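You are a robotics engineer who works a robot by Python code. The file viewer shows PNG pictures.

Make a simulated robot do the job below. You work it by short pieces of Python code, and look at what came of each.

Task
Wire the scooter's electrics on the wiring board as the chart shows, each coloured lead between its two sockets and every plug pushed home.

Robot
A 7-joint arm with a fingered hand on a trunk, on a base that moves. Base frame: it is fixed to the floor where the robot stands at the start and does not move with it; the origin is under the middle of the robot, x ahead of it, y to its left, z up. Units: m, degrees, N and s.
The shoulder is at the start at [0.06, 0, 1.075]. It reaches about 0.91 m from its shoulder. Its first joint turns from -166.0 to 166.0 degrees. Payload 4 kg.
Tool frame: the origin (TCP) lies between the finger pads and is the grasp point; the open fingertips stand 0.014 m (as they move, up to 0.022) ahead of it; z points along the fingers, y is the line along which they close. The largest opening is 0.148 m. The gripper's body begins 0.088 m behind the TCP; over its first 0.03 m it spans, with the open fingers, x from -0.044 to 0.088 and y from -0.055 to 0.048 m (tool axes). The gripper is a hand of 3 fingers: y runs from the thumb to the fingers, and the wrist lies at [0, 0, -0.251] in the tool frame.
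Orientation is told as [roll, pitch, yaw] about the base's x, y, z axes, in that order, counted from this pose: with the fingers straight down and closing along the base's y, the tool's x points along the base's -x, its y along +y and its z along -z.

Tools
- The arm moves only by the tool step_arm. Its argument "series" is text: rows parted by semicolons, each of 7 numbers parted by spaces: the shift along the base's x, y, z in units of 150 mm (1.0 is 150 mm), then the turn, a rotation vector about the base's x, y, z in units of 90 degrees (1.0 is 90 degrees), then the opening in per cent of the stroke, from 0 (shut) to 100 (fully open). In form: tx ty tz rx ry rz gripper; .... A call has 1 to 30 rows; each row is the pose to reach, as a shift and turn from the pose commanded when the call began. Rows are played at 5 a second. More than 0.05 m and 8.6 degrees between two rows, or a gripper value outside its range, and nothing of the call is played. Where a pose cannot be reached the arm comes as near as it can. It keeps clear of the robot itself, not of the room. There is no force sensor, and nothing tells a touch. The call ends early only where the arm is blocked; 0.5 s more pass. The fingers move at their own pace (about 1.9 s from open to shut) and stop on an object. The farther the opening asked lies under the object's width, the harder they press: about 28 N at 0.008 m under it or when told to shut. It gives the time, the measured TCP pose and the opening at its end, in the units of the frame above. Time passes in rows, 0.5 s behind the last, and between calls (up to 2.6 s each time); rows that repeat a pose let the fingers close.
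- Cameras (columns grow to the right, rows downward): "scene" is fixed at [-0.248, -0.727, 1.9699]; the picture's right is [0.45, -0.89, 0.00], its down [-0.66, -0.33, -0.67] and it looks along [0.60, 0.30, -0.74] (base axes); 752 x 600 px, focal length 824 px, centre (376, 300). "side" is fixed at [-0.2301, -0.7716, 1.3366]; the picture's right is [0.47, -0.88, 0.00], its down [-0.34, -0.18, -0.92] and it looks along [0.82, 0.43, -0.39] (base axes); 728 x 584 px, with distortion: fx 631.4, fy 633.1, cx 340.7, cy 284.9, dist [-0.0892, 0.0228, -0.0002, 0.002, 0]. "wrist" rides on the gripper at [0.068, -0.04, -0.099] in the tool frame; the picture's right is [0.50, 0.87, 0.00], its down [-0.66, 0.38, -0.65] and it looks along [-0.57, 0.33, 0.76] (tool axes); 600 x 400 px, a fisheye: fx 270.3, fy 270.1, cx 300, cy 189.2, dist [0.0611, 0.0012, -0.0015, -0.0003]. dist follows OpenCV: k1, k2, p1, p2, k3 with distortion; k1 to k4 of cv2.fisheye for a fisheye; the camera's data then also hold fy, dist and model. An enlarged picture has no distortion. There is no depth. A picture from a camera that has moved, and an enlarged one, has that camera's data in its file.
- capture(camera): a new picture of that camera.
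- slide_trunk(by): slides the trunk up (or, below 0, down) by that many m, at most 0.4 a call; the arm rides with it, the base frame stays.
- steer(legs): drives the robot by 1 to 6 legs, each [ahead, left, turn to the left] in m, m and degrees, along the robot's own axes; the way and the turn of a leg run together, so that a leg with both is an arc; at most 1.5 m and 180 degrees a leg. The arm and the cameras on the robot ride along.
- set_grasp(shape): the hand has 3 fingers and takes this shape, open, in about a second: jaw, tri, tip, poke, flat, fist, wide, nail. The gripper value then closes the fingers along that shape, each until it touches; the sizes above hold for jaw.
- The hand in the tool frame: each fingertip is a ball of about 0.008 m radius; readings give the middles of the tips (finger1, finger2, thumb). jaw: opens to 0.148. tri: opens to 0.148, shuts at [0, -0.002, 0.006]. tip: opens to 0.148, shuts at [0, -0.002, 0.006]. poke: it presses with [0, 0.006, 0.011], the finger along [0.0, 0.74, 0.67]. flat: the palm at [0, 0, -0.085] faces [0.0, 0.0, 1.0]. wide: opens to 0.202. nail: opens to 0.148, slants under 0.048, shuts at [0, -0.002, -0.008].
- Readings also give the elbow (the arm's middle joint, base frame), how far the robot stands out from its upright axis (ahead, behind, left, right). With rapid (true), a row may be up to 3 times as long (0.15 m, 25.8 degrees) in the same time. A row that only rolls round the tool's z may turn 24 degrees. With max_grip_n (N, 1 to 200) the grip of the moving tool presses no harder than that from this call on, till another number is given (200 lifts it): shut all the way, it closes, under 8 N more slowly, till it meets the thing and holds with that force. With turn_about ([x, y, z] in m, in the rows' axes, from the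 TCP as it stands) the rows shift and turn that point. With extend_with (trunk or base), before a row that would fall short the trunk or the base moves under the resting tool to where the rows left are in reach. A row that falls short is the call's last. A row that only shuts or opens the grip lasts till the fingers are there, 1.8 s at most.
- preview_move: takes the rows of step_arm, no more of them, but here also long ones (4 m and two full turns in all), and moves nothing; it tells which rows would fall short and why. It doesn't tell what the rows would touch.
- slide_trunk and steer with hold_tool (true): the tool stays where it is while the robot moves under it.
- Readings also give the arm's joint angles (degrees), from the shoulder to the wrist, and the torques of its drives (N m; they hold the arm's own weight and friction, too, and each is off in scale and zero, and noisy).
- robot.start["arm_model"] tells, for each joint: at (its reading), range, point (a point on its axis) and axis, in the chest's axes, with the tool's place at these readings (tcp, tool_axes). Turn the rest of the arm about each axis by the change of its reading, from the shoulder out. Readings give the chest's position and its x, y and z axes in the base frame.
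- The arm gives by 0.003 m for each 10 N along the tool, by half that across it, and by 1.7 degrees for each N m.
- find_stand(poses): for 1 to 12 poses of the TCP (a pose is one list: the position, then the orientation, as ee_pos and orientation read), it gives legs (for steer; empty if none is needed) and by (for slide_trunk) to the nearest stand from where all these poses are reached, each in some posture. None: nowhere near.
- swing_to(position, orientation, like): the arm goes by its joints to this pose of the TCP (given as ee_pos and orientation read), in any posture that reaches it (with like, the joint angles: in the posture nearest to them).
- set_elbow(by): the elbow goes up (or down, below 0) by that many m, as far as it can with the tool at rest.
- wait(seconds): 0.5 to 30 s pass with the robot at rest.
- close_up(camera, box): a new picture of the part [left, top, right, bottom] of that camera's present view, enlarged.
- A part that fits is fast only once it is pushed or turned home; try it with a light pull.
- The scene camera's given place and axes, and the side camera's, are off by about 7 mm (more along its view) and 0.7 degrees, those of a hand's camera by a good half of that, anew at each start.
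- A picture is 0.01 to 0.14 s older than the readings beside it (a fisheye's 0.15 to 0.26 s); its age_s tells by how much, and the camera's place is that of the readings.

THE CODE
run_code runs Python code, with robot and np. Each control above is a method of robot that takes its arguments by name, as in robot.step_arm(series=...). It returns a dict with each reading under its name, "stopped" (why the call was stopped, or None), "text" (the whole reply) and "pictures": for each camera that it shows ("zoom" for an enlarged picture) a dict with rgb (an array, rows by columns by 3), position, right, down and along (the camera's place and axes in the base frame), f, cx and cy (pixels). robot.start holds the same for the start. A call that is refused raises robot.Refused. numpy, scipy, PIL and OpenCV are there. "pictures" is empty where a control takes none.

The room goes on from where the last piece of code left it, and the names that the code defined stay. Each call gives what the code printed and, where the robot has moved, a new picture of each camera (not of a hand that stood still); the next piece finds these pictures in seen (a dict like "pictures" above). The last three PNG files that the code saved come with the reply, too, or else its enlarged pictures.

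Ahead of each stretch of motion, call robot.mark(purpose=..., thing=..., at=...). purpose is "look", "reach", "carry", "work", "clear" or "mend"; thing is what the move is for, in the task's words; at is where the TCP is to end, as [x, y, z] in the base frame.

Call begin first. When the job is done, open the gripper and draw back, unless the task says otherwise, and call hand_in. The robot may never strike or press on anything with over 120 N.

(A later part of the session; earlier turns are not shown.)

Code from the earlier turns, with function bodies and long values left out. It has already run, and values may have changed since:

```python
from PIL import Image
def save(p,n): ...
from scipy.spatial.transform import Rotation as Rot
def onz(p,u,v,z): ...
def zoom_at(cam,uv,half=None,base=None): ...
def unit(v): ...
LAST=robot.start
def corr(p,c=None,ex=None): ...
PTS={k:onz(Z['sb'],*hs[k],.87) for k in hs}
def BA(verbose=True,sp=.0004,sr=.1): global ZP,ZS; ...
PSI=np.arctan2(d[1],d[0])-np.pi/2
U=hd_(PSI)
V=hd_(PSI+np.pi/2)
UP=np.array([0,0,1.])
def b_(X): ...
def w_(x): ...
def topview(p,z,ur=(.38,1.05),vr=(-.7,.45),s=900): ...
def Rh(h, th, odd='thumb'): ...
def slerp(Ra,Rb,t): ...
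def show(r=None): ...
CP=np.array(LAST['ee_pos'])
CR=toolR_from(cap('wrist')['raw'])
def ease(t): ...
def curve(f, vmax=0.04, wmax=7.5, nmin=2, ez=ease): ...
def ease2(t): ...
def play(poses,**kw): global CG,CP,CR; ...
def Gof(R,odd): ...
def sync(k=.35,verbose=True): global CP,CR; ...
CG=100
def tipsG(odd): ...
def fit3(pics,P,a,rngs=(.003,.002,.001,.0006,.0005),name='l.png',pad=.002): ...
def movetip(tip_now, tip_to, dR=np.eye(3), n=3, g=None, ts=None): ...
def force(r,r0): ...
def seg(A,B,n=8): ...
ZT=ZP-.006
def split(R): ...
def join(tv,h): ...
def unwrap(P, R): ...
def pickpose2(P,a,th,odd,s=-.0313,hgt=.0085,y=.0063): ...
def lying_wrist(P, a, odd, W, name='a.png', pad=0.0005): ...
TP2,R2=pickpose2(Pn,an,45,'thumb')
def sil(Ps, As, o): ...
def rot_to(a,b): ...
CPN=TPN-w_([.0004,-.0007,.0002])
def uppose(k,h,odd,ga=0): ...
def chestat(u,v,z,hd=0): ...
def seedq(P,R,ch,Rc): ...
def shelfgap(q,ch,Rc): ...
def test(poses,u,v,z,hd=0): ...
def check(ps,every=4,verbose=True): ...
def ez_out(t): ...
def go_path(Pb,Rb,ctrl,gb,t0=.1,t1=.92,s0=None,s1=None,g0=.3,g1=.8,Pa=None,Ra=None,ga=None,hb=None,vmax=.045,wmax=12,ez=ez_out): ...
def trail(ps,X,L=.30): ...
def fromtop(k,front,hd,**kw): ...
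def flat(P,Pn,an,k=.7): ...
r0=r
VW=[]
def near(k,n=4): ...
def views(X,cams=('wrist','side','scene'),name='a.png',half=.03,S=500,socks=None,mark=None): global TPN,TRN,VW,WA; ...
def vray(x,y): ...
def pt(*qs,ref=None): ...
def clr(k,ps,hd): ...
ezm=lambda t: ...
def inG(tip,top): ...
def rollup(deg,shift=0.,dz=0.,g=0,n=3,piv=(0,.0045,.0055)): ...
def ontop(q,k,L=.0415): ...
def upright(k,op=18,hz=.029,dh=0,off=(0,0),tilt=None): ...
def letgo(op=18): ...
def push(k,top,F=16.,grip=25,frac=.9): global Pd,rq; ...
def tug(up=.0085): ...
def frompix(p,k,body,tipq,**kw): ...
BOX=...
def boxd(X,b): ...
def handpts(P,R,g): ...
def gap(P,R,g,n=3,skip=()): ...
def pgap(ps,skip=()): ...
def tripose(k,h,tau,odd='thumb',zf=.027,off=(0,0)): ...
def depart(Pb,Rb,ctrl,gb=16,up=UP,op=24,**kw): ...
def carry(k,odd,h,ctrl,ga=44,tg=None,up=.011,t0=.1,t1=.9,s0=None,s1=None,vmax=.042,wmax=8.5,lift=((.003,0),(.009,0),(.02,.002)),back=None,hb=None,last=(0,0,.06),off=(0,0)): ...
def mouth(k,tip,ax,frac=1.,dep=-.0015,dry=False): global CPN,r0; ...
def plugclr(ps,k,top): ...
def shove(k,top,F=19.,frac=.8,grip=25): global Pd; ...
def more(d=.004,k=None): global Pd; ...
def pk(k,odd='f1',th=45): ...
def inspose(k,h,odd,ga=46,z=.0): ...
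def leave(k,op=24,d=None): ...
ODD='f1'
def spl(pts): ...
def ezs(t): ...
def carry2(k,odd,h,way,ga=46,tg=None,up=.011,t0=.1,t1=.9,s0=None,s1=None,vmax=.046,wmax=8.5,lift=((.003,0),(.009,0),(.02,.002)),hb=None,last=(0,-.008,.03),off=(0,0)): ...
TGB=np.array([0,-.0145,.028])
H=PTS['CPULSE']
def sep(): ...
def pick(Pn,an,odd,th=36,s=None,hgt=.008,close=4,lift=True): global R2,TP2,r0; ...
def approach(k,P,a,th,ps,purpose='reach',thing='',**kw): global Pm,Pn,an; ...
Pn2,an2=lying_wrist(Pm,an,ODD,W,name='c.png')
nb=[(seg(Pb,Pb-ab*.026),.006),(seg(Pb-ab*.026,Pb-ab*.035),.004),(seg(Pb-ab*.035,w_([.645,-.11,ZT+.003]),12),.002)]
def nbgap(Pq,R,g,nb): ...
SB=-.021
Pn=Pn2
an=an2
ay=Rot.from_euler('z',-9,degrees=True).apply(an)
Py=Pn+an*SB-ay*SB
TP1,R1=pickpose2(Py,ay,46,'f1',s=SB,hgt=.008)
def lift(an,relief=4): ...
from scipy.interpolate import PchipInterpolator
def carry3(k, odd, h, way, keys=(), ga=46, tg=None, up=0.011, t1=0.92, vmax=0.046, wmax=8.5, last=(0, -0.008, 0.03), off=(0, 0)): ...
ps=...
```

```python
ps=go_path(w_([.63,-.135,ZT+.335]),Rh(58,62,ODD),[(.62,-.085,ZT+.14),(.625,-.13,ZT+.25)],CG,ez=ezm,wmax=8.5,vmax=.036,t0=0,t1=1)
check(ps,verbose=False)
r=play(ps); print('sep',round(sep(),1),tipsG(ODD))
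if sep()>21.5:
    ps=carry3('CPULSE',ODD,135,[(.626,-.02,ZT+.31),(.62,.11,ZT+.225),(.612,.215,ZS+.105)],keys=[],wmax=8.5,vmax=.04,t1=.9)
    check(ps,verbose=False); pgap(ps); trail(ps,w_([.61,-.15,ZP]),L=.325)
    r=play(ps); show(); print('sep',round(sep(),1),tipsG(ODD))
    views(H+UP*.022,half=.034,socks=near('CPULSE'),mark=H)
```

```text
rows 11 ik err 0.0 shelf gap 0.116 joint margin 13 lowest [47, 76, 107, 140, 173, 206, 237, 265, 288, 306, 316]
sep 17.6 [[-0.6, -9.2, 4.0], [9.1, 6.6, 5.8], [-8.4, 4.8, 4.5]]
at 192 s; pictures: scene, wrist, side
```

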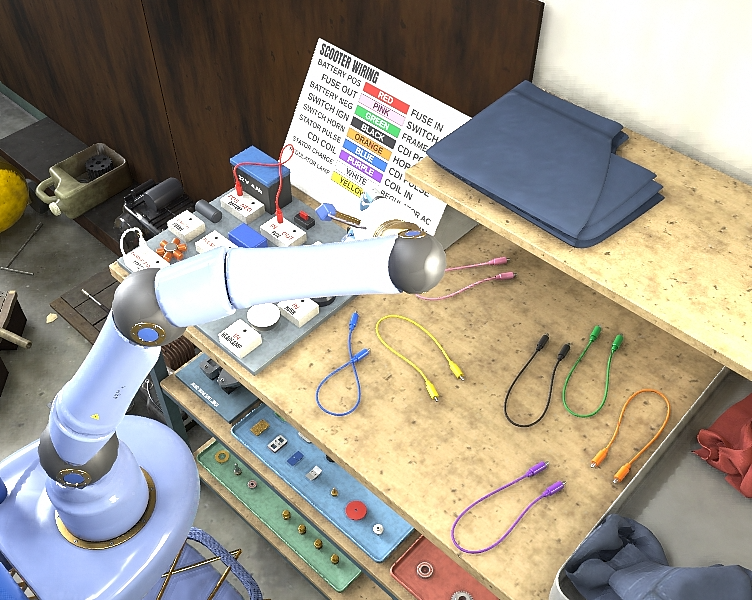

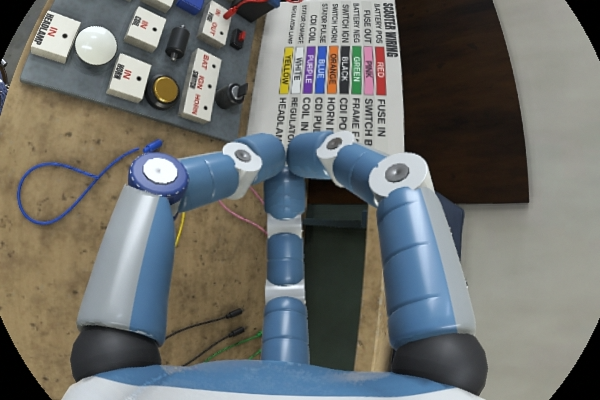

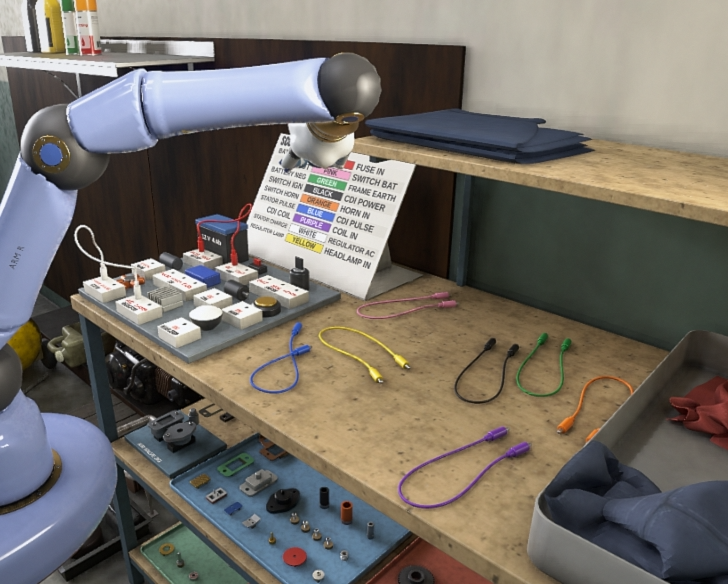

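```python
p2=corr(zoom_at('scene',(350,360),half=80))
Image.fromarray(topview(p2,ZP,ur=(.48,.74),vr=(-.26,.02),s=3000)).save('c.png')
save(corr(zoom_at('side',(290,355),half=62)),'b.png')
```

```text
at 192 s; pictures: c.png, b.png
```

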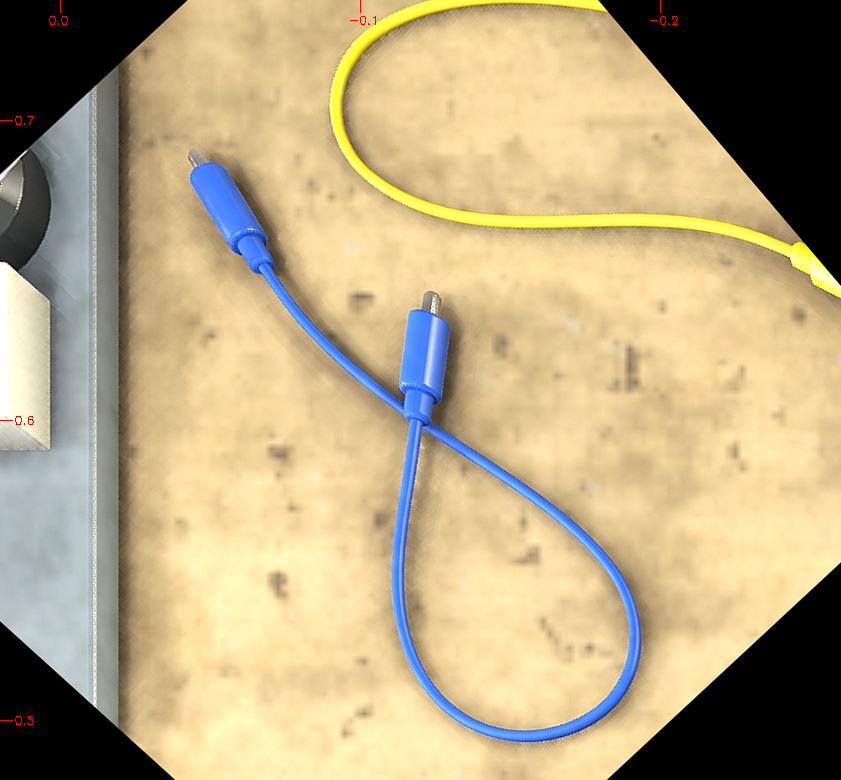

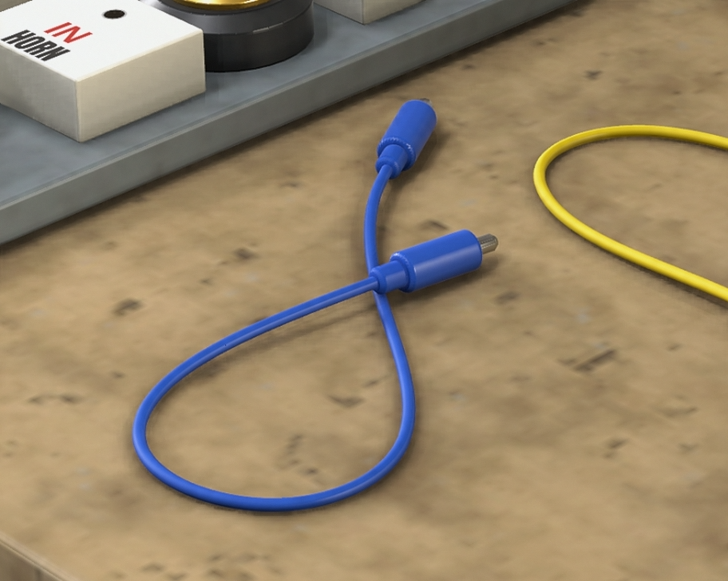

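```python
def pick(Pn,an,odd,th=45,s=None,hgt=.0083,close=4,press=.003,dolift=True):
    global TP2,R2,r0
    TP2,R2=pickpose2(Pn,an,th,odd,s=SB if s is None else s,hgt=hgt); P0=CP.copy(); r0=LAST
    ps=[(TP2+UP*.015+(P0-TP2)*[.25,.25,0],slerp(CR,R2,.8),CG),(TP2+UP*.005,R2,CG),(TP2+UP*.001,R2,CG),(TP2,R2,close),(TP2,R2,close)]+([(TP2-UP*press,R2,close)] if press else [])
    r=play(ps,max_grip_n=5); print('tcp-cmd',np.round(b_(np.array(r['ee_pos'])-CP)*1000,1),'F',force(r,r0),'tips',tipsG(odd),'open',r['opening'],'sep',round(sep(),1))
    views(Pn-an*.018,name='b.png')
    if dolift and sep()>22.8:
        r=play([(TP2+UP*z-an*b,CR,CG) for z,b in ((.001,0),(.005,0),(.012,.001),(.024,.003))]); print('lifted: tips',tipsG(odd),'open',r['opening'],'sep',round(sep(),1))
        views(CP+Gof(CR,odd)@np.array([0,-.004,.016]),half=.032)
P,a=fromtop('blue2',(.684,-.048),28)
af=unit(a*[1,1,0]); Pf=np.r_[P[:2],ZP]; TH_=45; TP1,R1=pickpose2(Pf,af,TH_,'f1',s=SB,hgt=.007); print(gap(TP1,R1,14))
ps=go_path(TP1+UP*.03,R1,[(.64,-.11,ZT+.2),b_(TP1+UP*.09)],14,ez=ezm,wmax=8.5,t0=0,t1=.9)
approach('blue2',P,a,TH_,ps,'mend','blue lead, by its free plug')
```

```text
blue2 front(b) [ 0.681  -0.0499  0.8266] hd 31.0 pitch 2.4 0.15 183
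[('board', 15), ('bHORN', 30), ('horn', 39)]
rows 10 ik err 0.0002 shelf gap 0.111 joint margin 18 lowest [280, 242, 203, 164, 129, 97, 69, 48, 33, 25]
least gap ('board', 25) at row 9 of 10 [219, 208, 191, 152, 116, 84, 60, 43, 30, 25]
err mm [ 0.1  0.2 -0.2] deg [ 0.25 -0.15  0.08]
wrist sees it off by [ 0.4 -0.3  0. ] turn -1.4 0.1 26
tcp-cmd [0.2 0.2 4.4] F [-0.8  3.1  7.7] tips [[0.8, -9.6, 2.7], [12.6, 5.8, 5.0], [-10.0, 5.9, 4.0]] open 0.0146 sep 22.6
at 196 s; pictures: scene, wrist, side, l.png, c.png, b.png
```

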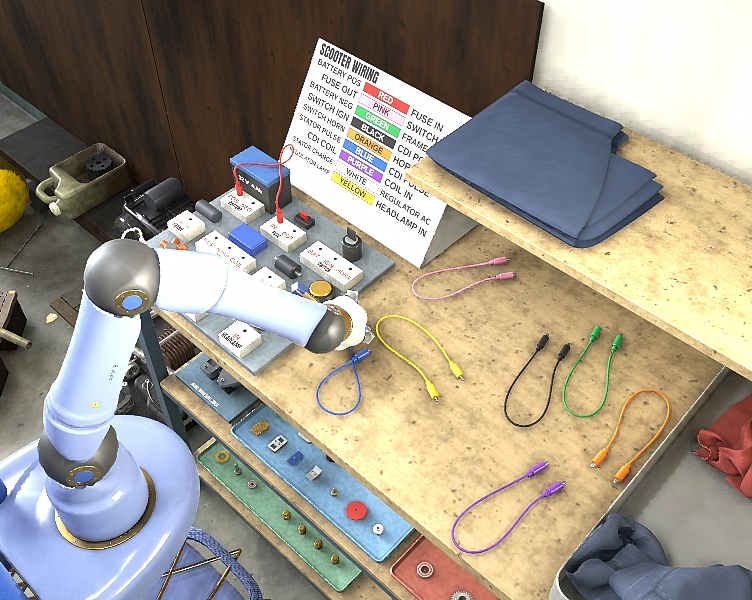

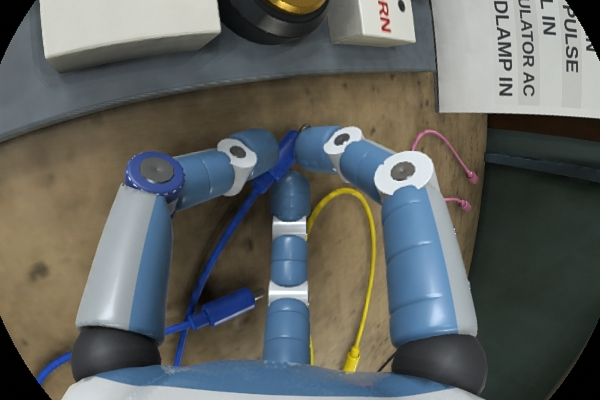

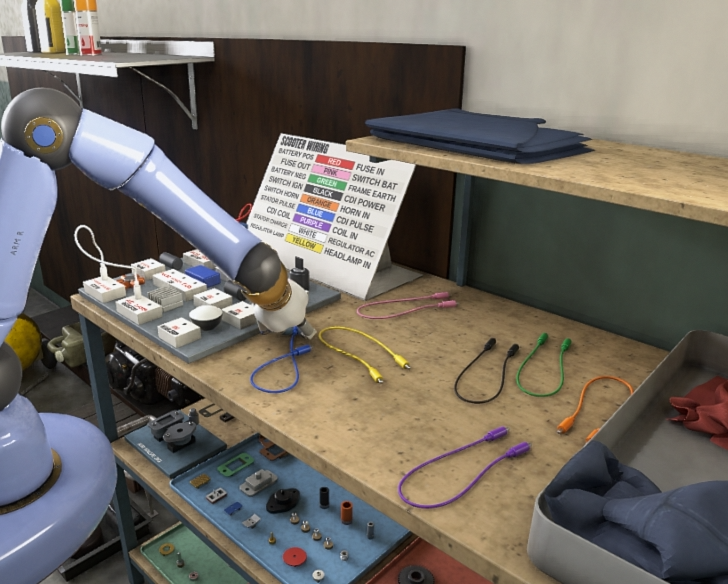

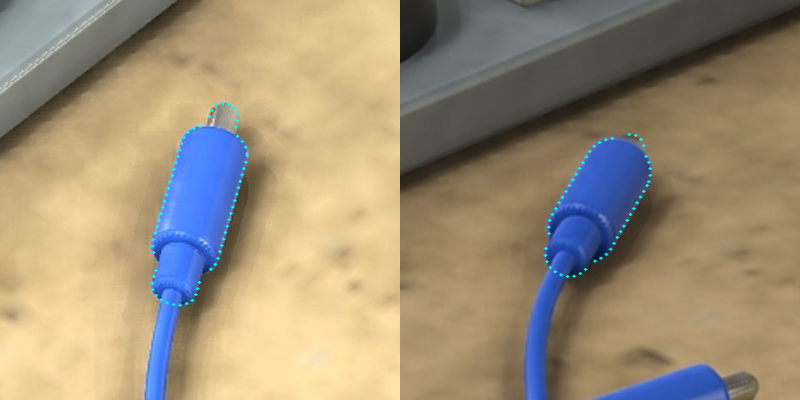

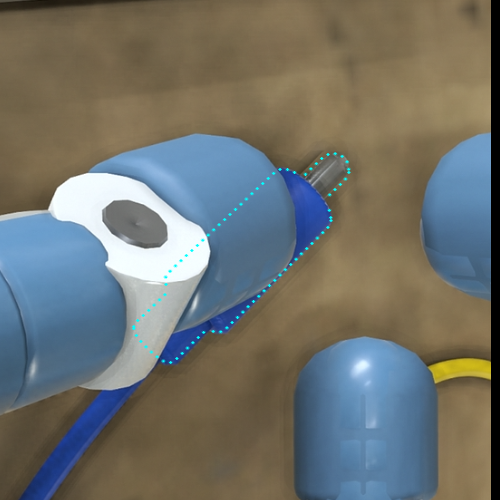

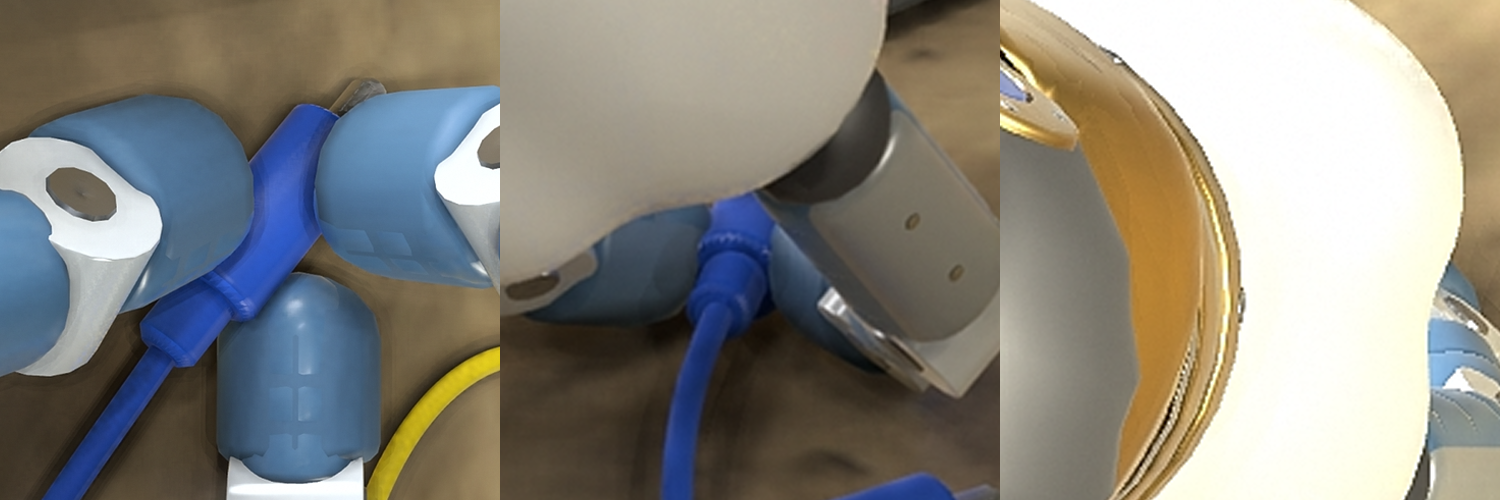

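```python
def lift(an):
    r=play([(TP2+UP*z-an*b,CR,CG) for z,b in ((.001,0),(.005,0),(.012,.001),(.024,.003))]); print('lifted: tips',tipsG(ODD),'open',r['opening'],'sep',round(sep(),1)); return sep()>21.3
robot.mark(purpose='carry',thing='blue lead, first plug to CDI PULSE',at=(H+UP*.04).tolist())
ok=lift(an)
ps=carry3('CPULSE',ODD,135,[(.655,-.055,ZT+.075),(.63,.03,ZS+.078),(.612,.16,ZS+.085),(.612,.25,ZS+.082)],keys=[(.2,38,42)],wmax=8.5,vmax=.035,t1=.9,last=(0,-.003,.018))
check(ps,verbose=False); pgap(ps); trail(ps,w_([.60,-.12,ZP]),L=.325)
views(CP+Gof(CR,ODD)@np.array([0,-.004,.016]),half=.032)
```

```text
lifted: tips [[0.8, -9.6, 2.7], [11.6, 5.7, 6.4], [-12.2, 7.9, 4.7]] open 0.0136 sep 24.0
rows 35 ik err 0.0001 shelf gap 0.156 joint margin 29 lowest [29, 37, 47, 58, 68, 76, 82, 87, 91, 94, 96, 98, 99, 100, 100, 101, 101, 102, 103, 104, 104, 104, 104, 104, 103, 102, 99, 95, 89, 82, 74, 68, 62, 57, 54]
least gap ('bCDI', 16) at row 34 of 35 [31, 36, 43, 45, 46, 46, 47, 51, 54, 57, 59, 61, 61, 62, 63, 64, 65, 66, 67, 68, 67, 67, 66, 65, 64, 63, 60, 56, 49, 42, 36, 29, 24, 19, 16]
other boot ends near [ 0.603 -0.043] heading -92
at 197 s; pictures: scene, wrist, side, a.png
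```

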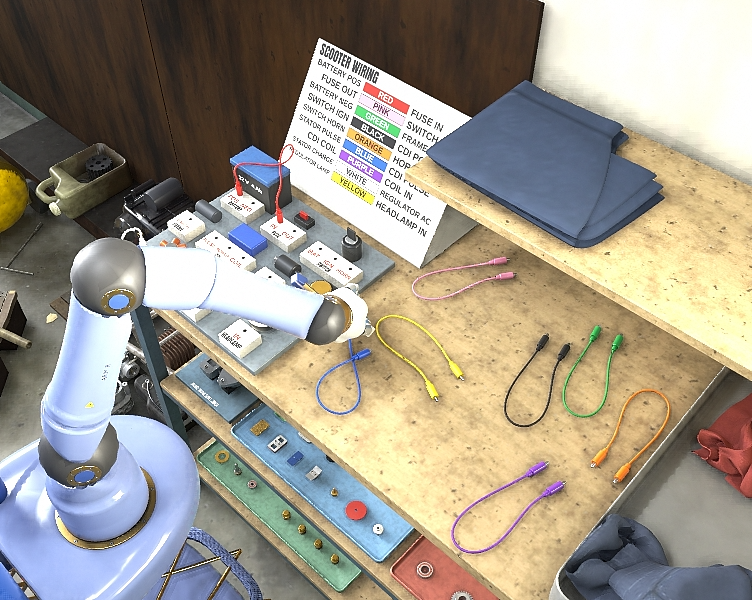

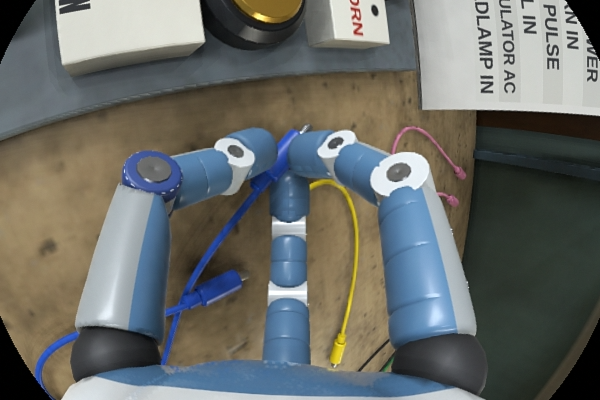

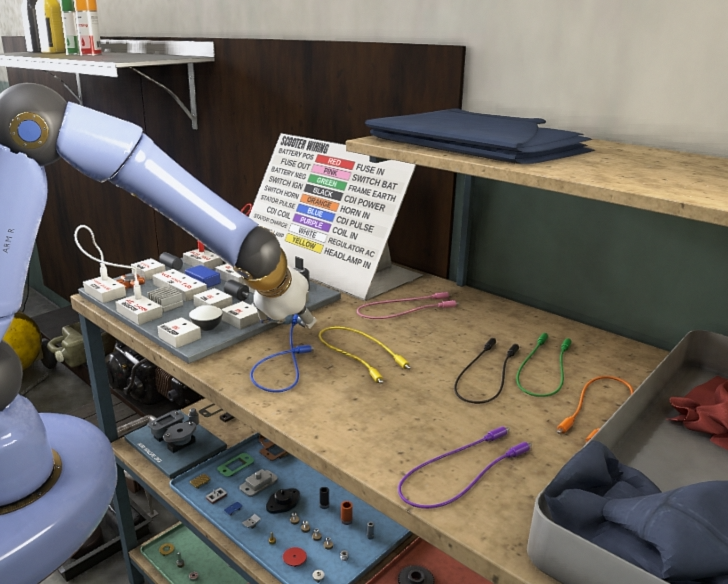

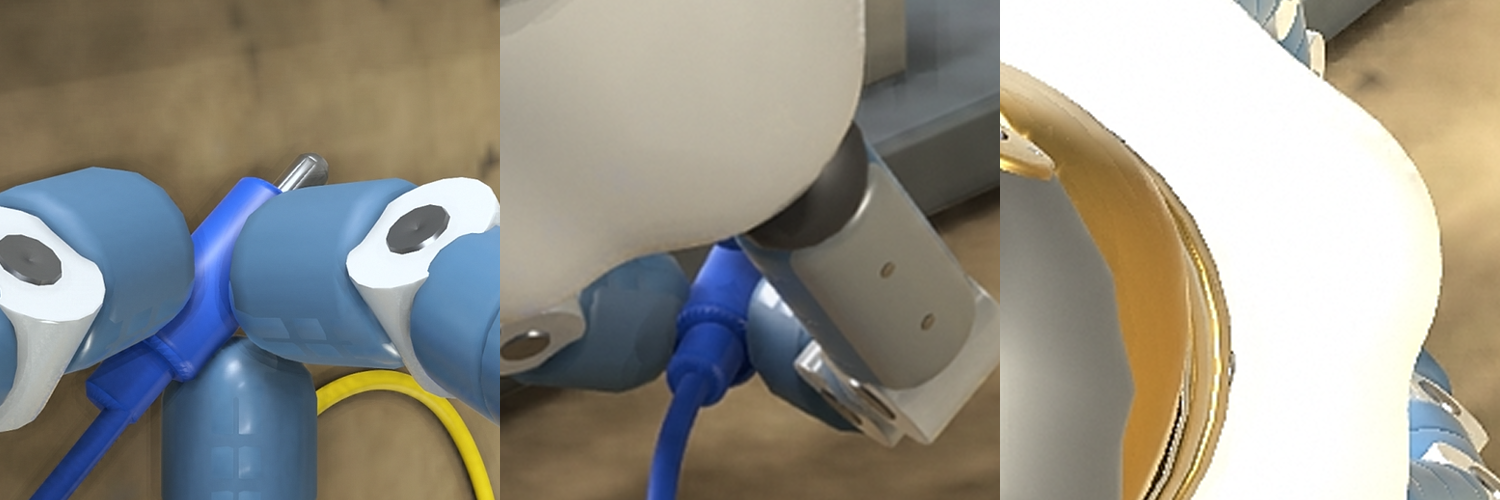

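```python
ps=carry3('CPULSE',ODD,135,[(.655,-.055,ZT+.075),(.63,.03,ZS+.075),(.612,.16,ZS+.082),(.612,.25,ZS+.08)],keys=[(.12,35,43)],wmax=10,vmax=.035,t1=.93,last=(0,-.003,.018))
check(ps,verbose=False); pgap(ps)
r=play(ps,rapid=True); show(); print('sep',round(sep(),1),tipsG(ODD))
views(H+UP*.022,half=.034,socks=near('CPULSE'),mark=H)
```

```text
rows 26 ik err 0.0002 shelf gap 0.157 joint margin 29 lowest [32, 44, 59, 71, 79, 85, 89, 92, 94, 96, 97, 98, 99, 101, 100, 101, 101, 102, 100, 98, 92, 84, 75, 66, 59, 54]
least gap ('bCDI', 16) at row 25 of 26 [33, 40, 45, 45, 45, 48, 52, 55, 57, 57, 60, 61, 63, 64, 65, 64, 63, 62, 61, 59, 53, 45, 36, 27, 20, 16]
t 202.9 tcp(b) [0.6135 0.274  0.8981] ori [-27.4, -38.5, -21.2] open 0.0123 q [-29.7, 33.1, 29.3, 86.6, -60.9, 84.1, -0.3] elbow [0.3355 0.1327 1.1768] chest [0.1002 0.0152 0.9142]
tips [  8.9   4.9   3.8 -10.7   7.2   6.4   0.4 -13.2   5.1] tau [-0.08, -21.57, 2.08, -4.89, -0.51, 0.43, -0.1]
sep 23.2 [[-0.2, -10.2, 3.8], [11.6, 5.7, 6.4], [-11.6, 6.3, 5.1]]
CPULSE 0.6 ok; CPOWER 0.6 ok; EARTH 0.6 NO; CCOIL 0.7 ok;
at 203 s; pictures: scene, wrist, side, a.png
```

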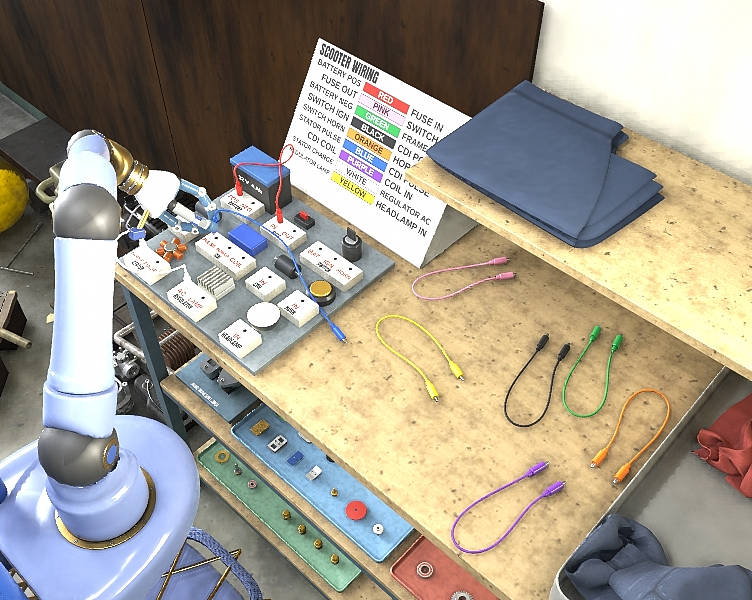

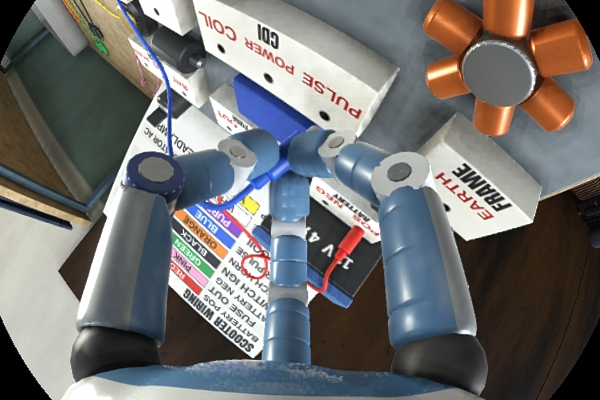

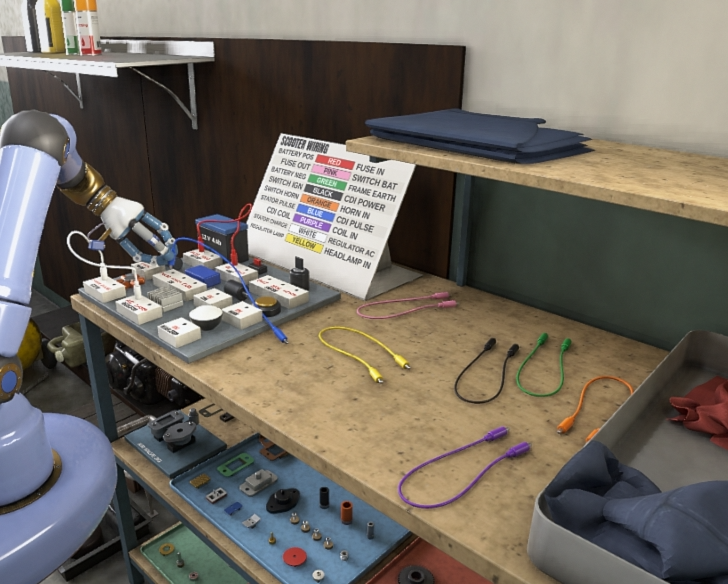

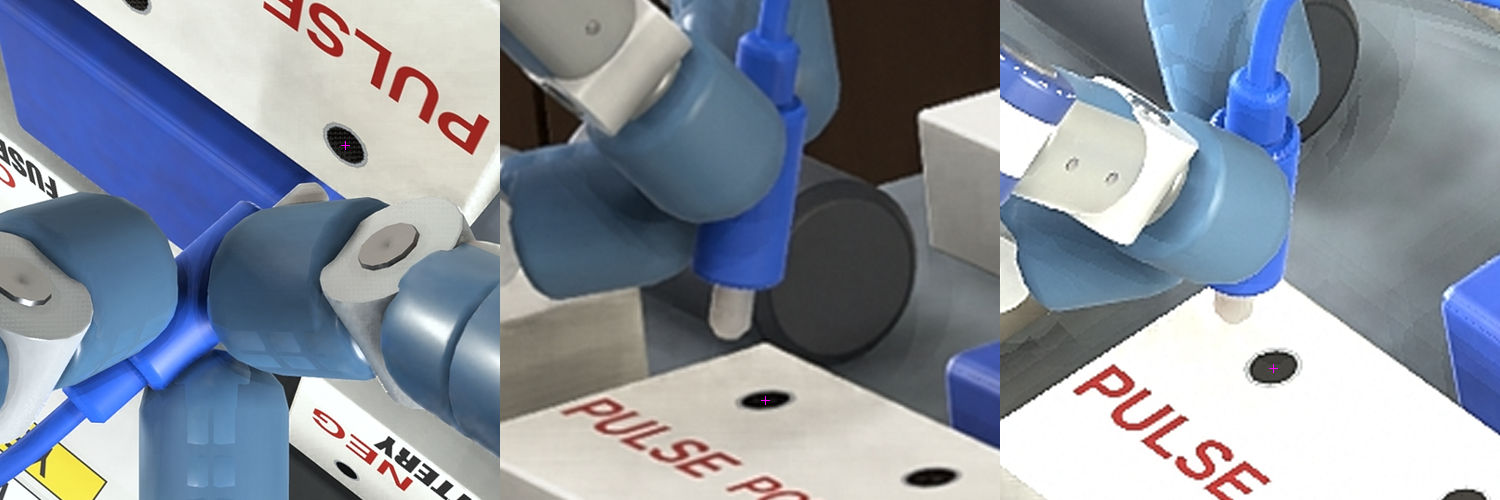

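```python
tip=pt((310,202),(729,322),(1232,305),ref=H); top=pt((88,403),(769,40),(1259,82),ref=H); ax=unit(tip-top); print(b_(ax)); inG(tip,top)
for fr in (.3,.5,.7): mouth('CPULSE',tip,ax,frac=fr,dry=True)
```

```text
point [-2.8  2.5 12. ] miss [0.2 0.4 0.3]
point [ 4.3 -3.3 51.8] miss [0.2 0.1 0.1]
[-0.1737  0.1418 -0.9745]
tip in hand [  0.4 -15.8  24.8] alpha 58.8 beta -1.2 len 40.9
[('bCDI', 0), ('bFRAME', 7), ('board', 21)] tilt 50
not moved
[('bCDI', -1), ('bFRAME', 5), ('plugCHARGE', 19)] tilt 52
not moved
[('bCDI', -2), ('bFRAME', 3), ('plugCHARGE', 15)] tilt 55
not moved
at 203 s; pictures: none, as the robot has not moved
```

```python
def mouth(k,tip,ax,frac=1.,dep=-.0015,dry=False,mingap=0):
    global r0,CPN,PINCH
    H=PTS[k]; dR=slerp(np.eye(3),rot_to(ax,-UP),frac); CPN=CP.copy(); r0=LAST
    ps=movetip(tip,H+UP*.0045,dR,n=2); Pe,Re,g=ps[-1]
    ps+=[(Pe-UP*.002,Re,g),(Pe+UP*(dep-.0045),Re,g)]
    gp=gap(ps[-1][0]+UP*.0014,Re,g); print(gp,'tilt',round(np.degrees(np.linalg.norm(split(Re)[0]))))
    if dry or gp[0][1]<mingap: print('not moved'); return
    r=play(ps); f=force(r,r0); print('F',f,'tips',tipsG(ODD),'lag',np.round(b_(np.array(r['ee_pos'])-CP)*1000,1)); return f
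robot.mark(purpose='work',thing='push the blue plug home in CDI PULSE',at=(H+UP*.02).tolist())
mouth('CPULSE',tip,ax,frac=.35)
views(H+UP*.02,half=.032,mark=H)
```

```text
[('bCDI', 1), ('bFRAME', 8), ('board', 22)] tilt 51
F [-0.3  0.3  2.6] tips [[-0.2, -10.2, 3.8], [12.2, 6.6, 6.7], [-11.6, 6.3, 5.1]] lag [-0.4 -0.2  0.8]
at 204 s; pictures: scene, wrist, side, a.png
```

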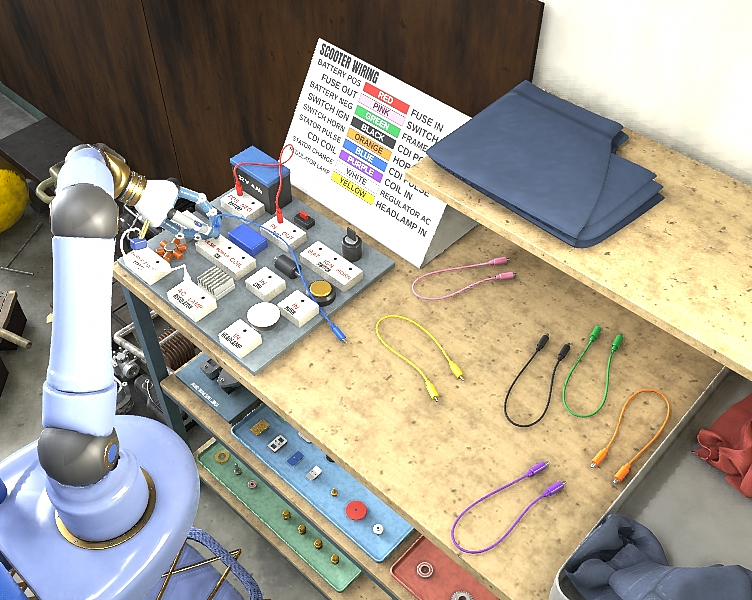

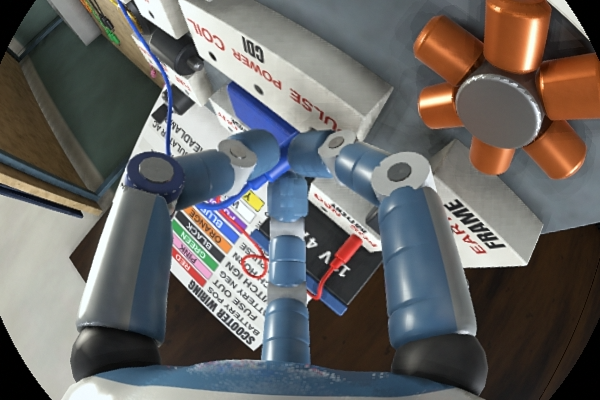

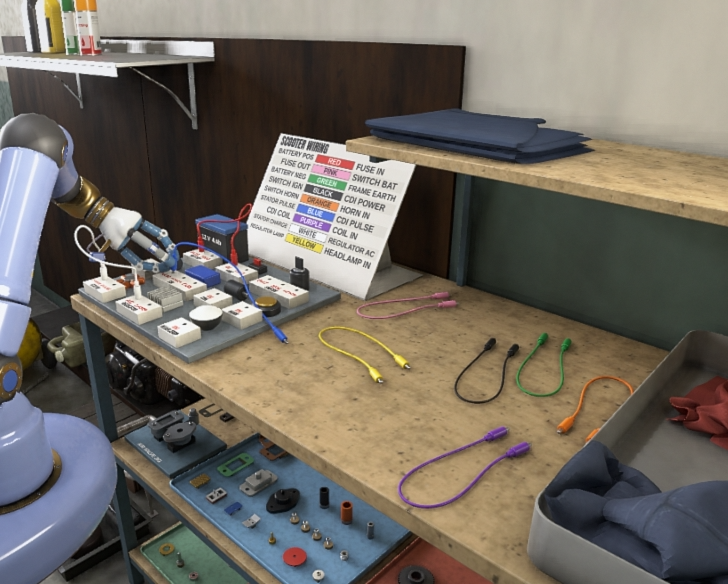

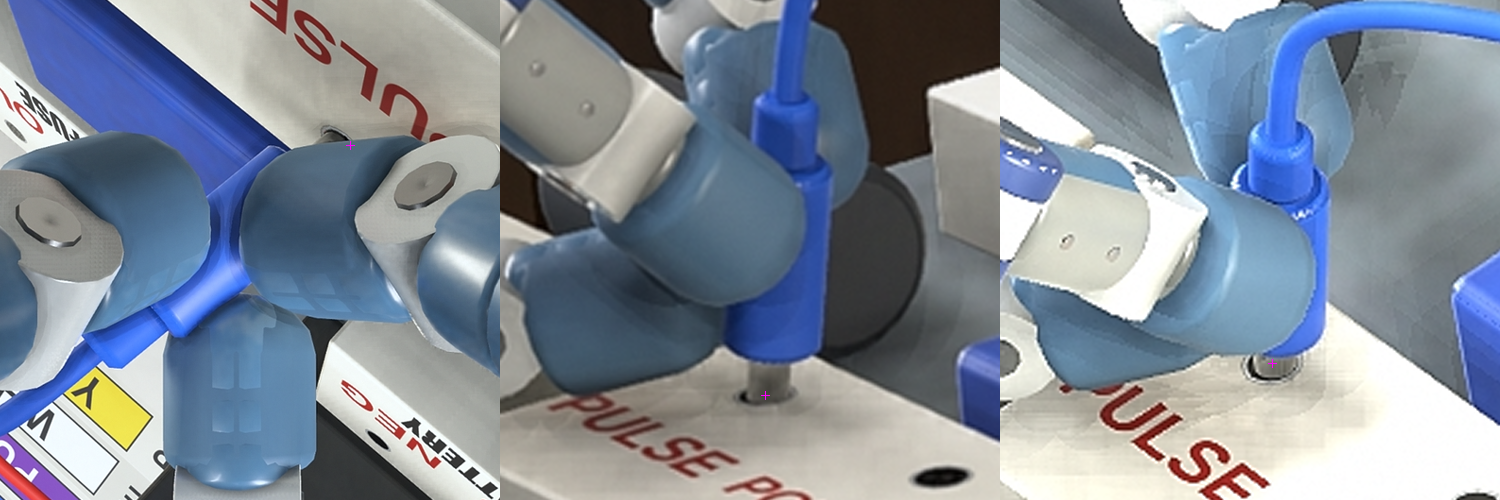

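```python
def regrip(k,lean=(0,0),tau=8,op=17,dh=0,zf=.0255,go=True):
    Pa,Ra=CP.copy(),CR.copy(); G=Gof(Ra,ODD); t=np.array(tipsG(ODD))/1000; t=t[np.argsort(t[:,1])]; C=Pa+G@((t[1]+t[2])/2)
    tv,h=unwrap(Pa,Ra); ga=np.degrees(np.linalg.norm(tv)); ho=np.degrees(np.arctan2(-tv@U,tv@V)) if False else np.degrees(np.arctan2(-(Ra[:,2]@V),-(Ra[:,2]@U)))
    hodd=h-{'thumb':0,'f1':120}[ODD]; Pq,Rq=tripose(k,hodd+dh,tau,ODD,zf=zf,off=lean); Cq=Pq+Gof(Rq,ODD)@((t[1]+t[2])/2); v=G.T@(Pa-C)
    n=max(5,int(np.ceil(np.degrees(Rot.from_matrix(Rq@Ra.T).magnitude())/7.2))+1); ps=[]
    for i in range(1,n+1):
        s=ease2(i/n); R=slerp(Ra,Rq,s); w=ease(np.clip((i-3)/(n-3),0,1)); ps.append((C+(Cq-C)*w+Gof(R,ODD)@v,R,op))
    pgap(ps); H=PTS[k]; plugclr(ps,k,H+UP*.024+w_([lean[0],lean[1],0]))
    if go: r=play(ps,rapid=True); print('tips',tipsG(ODD)); views(H+UP*.02,half=.032,mark=H,socks=[s for s in near(k) if s!=k])
    return ps
ps=regrip('CPULSE',lean=(.0026,-.003),dh=-8)
```

```text
least gap ('bCDI', -2) at row 0 of 8 [-2, 1, 4, 6, 8, 10, 12, 13]
to plug [[5.4, 4.2, 3.7], [7.3, 4.1, 3.8], [9.5, 4.0, 3.8], [10.4, 3.7, 3.9], [9.4, 3.8, 4.3], [7.4, 4.7, 5.1], [5.5, 6.0, 6.2], [4.9, 6.7, 6.7]]
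tips [[0.5, -19.3, 6.1], [17.4, 9.8, 5.5], [-18.3, 10.9, 5.8]]
CPOWER 0.6 NO; EARTH -; CCOIL 1.0 ok;
at 206 s; pictures: scene, wrist, side, a.png
```

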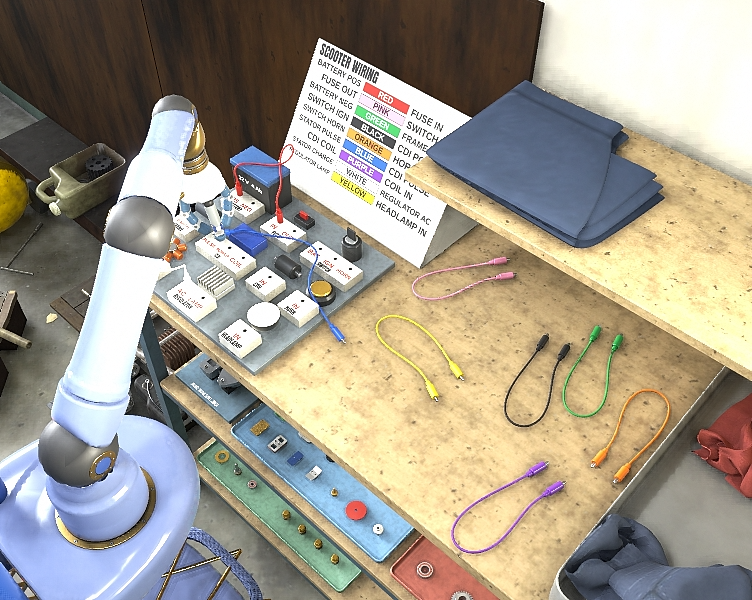

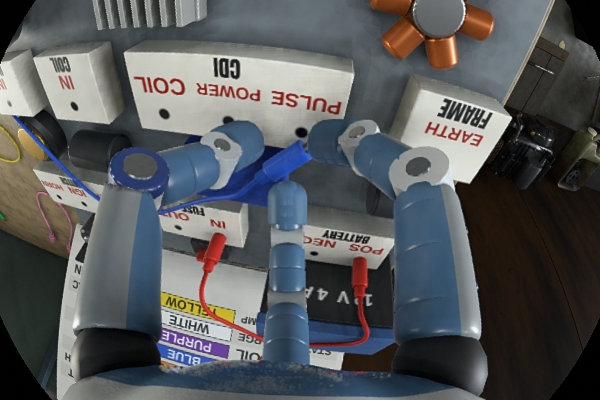

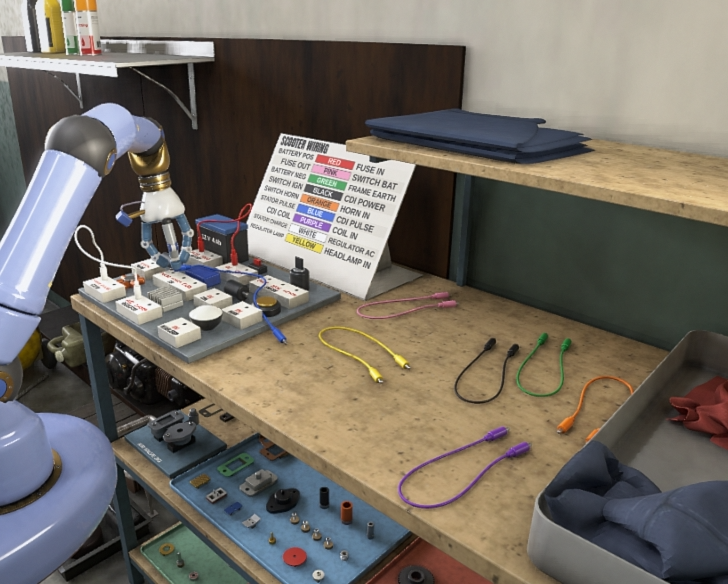

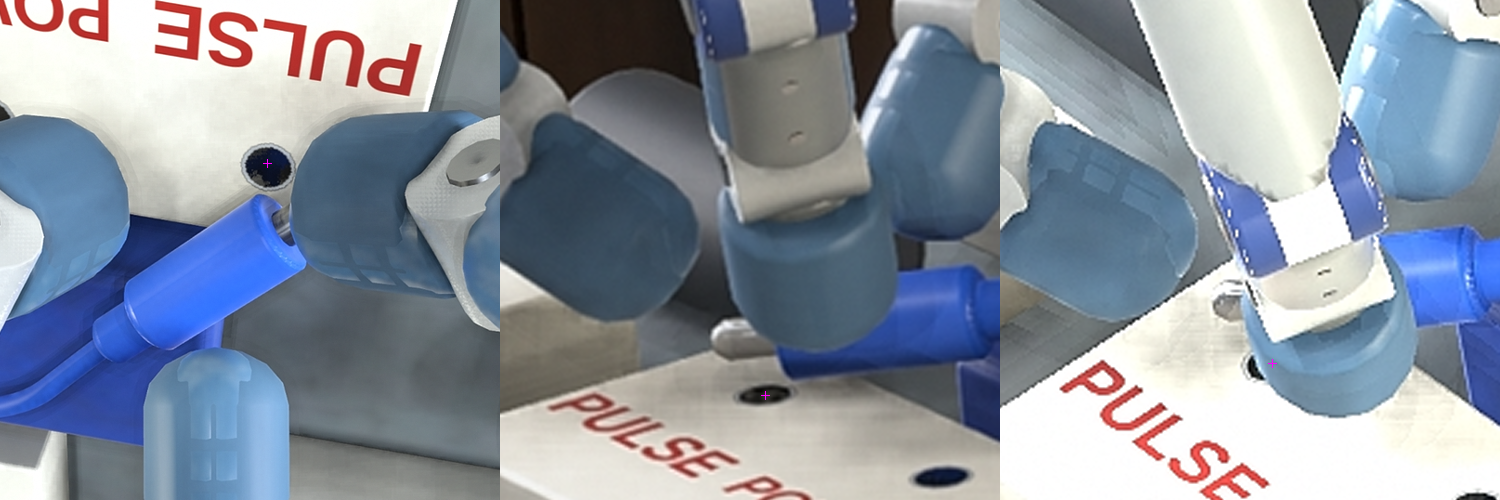

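```python
views(H+w_([.014,-.010,.008]),half=.042,S=600,mark=H,socks=['CPULSE','CCOIL','CPOWER','COILIN'])
```

```text
CPULSE 0.4 ok; CCOIL 1.1 ok; CPOWER 0.6 NO; COILIN 1.4 ok;
at 206 s; pictures: a.png
```

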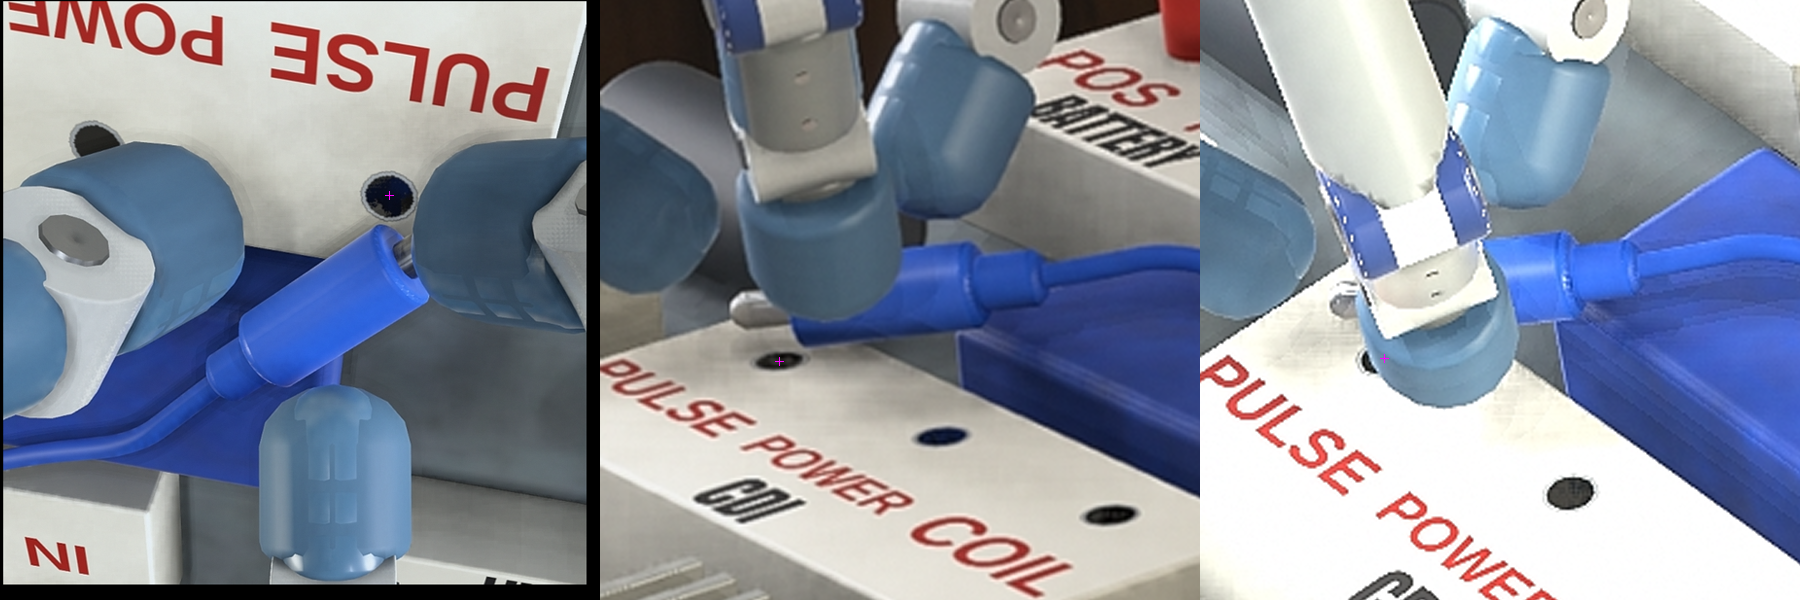

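```python
tip=pt((748,310),(1347,298),ref=H); top=pt((222,378),(1030,275),(1625,265),ref=H); ax=unit(tip-top); print(np.linalg.norm(tip-top))
pics=[v[0] for v in VW]; P,a=fit3(pics,top+ax*.0347,ax,rngs=(.0015,.001,.0006,.0005),pad=-.002)
print(np.round(b_(P-H)*1000,1))
cn=pt((957,335),(1562,320),ref=H); cr=pt((336,484),(1764,150),ref=H); print(b_(cn),b_(cr))
print(b_(onz(VW[2][0],*(np.array([1764-1200,150])/VW[2][2]+VW[2][1]),cn[2])))
```

```text
point [1.8 9.5 4.5] miss [0.1 0.1]
point [ 28.9 -20.2  10.7] miss [0.2 0.4 0.4]
0.04067800881678007
front(b) [0.6268 0.2709 0.8634] height 44.1 hd 135.4 pitch -6.6 0.16 256
[5.8 3.6 5.9]
point [ 20.9 -13.4   1.7] miss [0.3 0.3]
point [67.4 -2.1 -4.7] miss [0.5 0.5]
[0.6419 0.2538 0.8592] [0.6884 0.2651 0.8528]
[0.6848 0.2597 0.8592]
at 206 s; pictures: l.png
```

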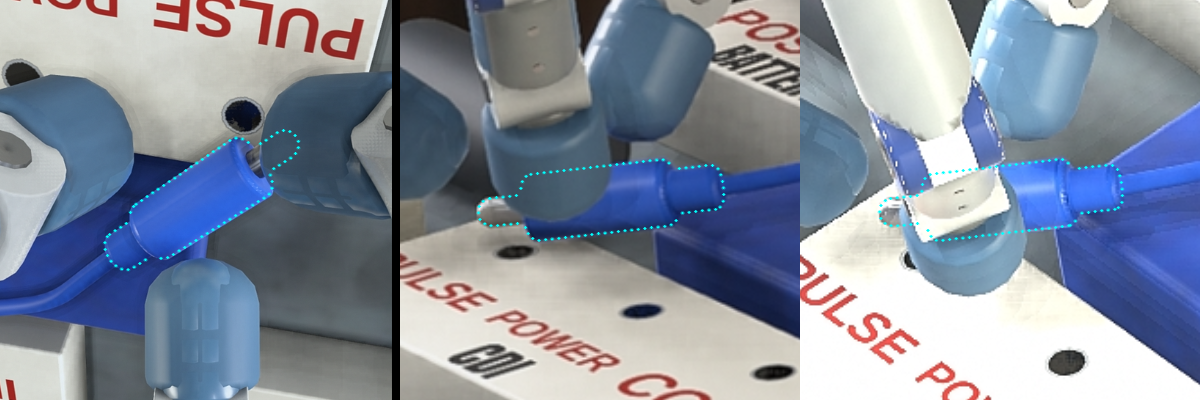

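```python
BOX['cdi']=(.643,.685,.195,.258,.003)
def pinchpose(P,a,th,odd,s=-.021,h=0.,y=.0058):
    hd=np.degrees(np.arctan2(a[1],a[0])-PSI); R=Rh(hd,th,odd); M=P+a*s+UP*h
    return M-Gof(R,odd)@np.array([0,y,.0053]),R
for th in (30,34,38):
    for h in (0,-.0015):
        Pq,R=pinchpose(P,a,th,'f1',s=-.022,h=h); print(th,h,'open',gap(Pq,R,13,4),'shut',gap(Pq,R,7,2))
Pq,R=pinchpose(P,a,36,'f1',s=-.022,h=0)
ps=go_path(Pq+UP*.02,R,[b_(CP+UP*.02),b_(Pq+UP*.035)],14,ez=ezm,wmax=8.5,t0=0.05,t1=.95); check(ps); pgap(ps)
print([nbgap(*p,[(seg(P+a*.007,P-a*.035),.006)])[0] for p in ps])
```

```text
30 0 open [('bCDI', -2), ('cdi', 0), ('bBATT', 18), ('board', 20)] shut [('cdi', -1), ('bCDI', 0)]
30 -0.0015 open [('bCDI', -3), ('cdi', -1), ('bBATT', 17), ('board', 19)] shut [('bCDI', -2), ('cdi', -2)]
34 0 open [('bCDI', -2), ('cdi', 0), ('bBATT', 17), ('board', 20)] shut [('cdi', -1), ('bCDI', 0)]
34 -0.0015 open [('bCDI', -3), ('cdi', -1), ('bBATT', 16), ('board', 19)] shut [('bCDI', -2), ('cdi', -2)]
38 0 open [('bCDI', -2), ('cdi', 0), ('bBATT', 16), ('board', 20)] shut [('cdi', -1), ('bCDI', 0)]
38 -0.0015 open [('bCDI', -3), ('cdi', -1), ('bBATT', 15), ('board', 19)] shut [('bCDI', -2), ('cdi', -2)]
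   3 [  3  45  48  61 -15  89 -35] [0.634 0.26  0.904] 0.242
   7 [  7  56  52  50  -6  97 -43] [0.641 0.257 0.894] 0.178
rows 8 ik err 0.0 shelf gap 0.178 joint margin 18 lowest [57, 63, 65, 66, 64, 61, 57, 54]
least gap ('cdi', 16) at row 7 of 8 [21, 25, 27, 27, 25, 22, 18, 16]
[[11.1], [15.0], [17.2], [17.8], [16.6], [14.1], [11.4], [9.5]]
at 206 s; pictures: none, as the robot has not moved
```

```python
robot.mark(purpose='mend',thing='blue lead, first plug (toppled)',at=Pq.tolist())
r=play(ps); show(); W=sync(); Pn,an=lying_wrist(P,a,ODD,W,name='c.png')
def pick2(P,a,th,s=-.022,h=0.,press=.0015,dolift=True,close=4):
    global TP2,R2,r0,an
    TP2,R2=pinchpose(P,a,th,ODD,s=s,h=h); P0=CP.copy(); r0=LAST; an=unit(a*[1,1,0])
    ps=[(TP2+UP*.011+(P0-TP2)*[.25,.25,0],slerp(CR,R2,.8),CG),(TP2+UP*.004,R2,CG),(TP2+UP*.0008,R2,CG),(TP2,R2,close),(TP2,R2,close)]+([(TP2-UP*press,R2,close)] if press else [])
    r=play(ps,max_grip_n=5); print('tcp-cmd',np.round(b_(np.array(r['ee_pos'])-CP)*1000,1),'F',force(r,r0),'tips',tipsG(ODD),'open',r['opening'],'sep',round(sep(),1))
    views(P-a*.018,name='b.png')
if np.linalg.norm(Pn-P)<.0025: pick2((P+Pn)/2,a,36,h=.0003)
```

```text
t 208.5 tcp(b) [0.6403 0.2563 0.8945] ori [19.9, 30.5, -25.3] open 0.022 q [6.8, 56.1, 51.7, 50.5, -5.8, 96.5, -43.3] elbow [0.4528 0.0102 1.0843] chest [0.1002 0.0152 0.9142]
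tips [ 15.8   9.    5.9 -15.5   8.3   6.5   0.2 -19.2   6. ] tau [-0.2, -25.81, 4.29, -4.26, 0.51, 0.24, -0.01]
err mm [-1.1 -0.2  0.7] deg [-0.03  0.   -0.21]
wrist sees it off by [0.1 0.4 0. ] turn -0.2 0.08 80
tcp-cmd [-0.6 -1.8  3.2] F [-1.8 -2.2 10.5] tips [[0.2, -11.5, 5.5], [13.5, 5.6, 6.7], [-10.1, 6.3, 4.6]] open 0.012 sep 23.7
at 210 s; pictures: scene, wrist, side, c.png, b.png
```

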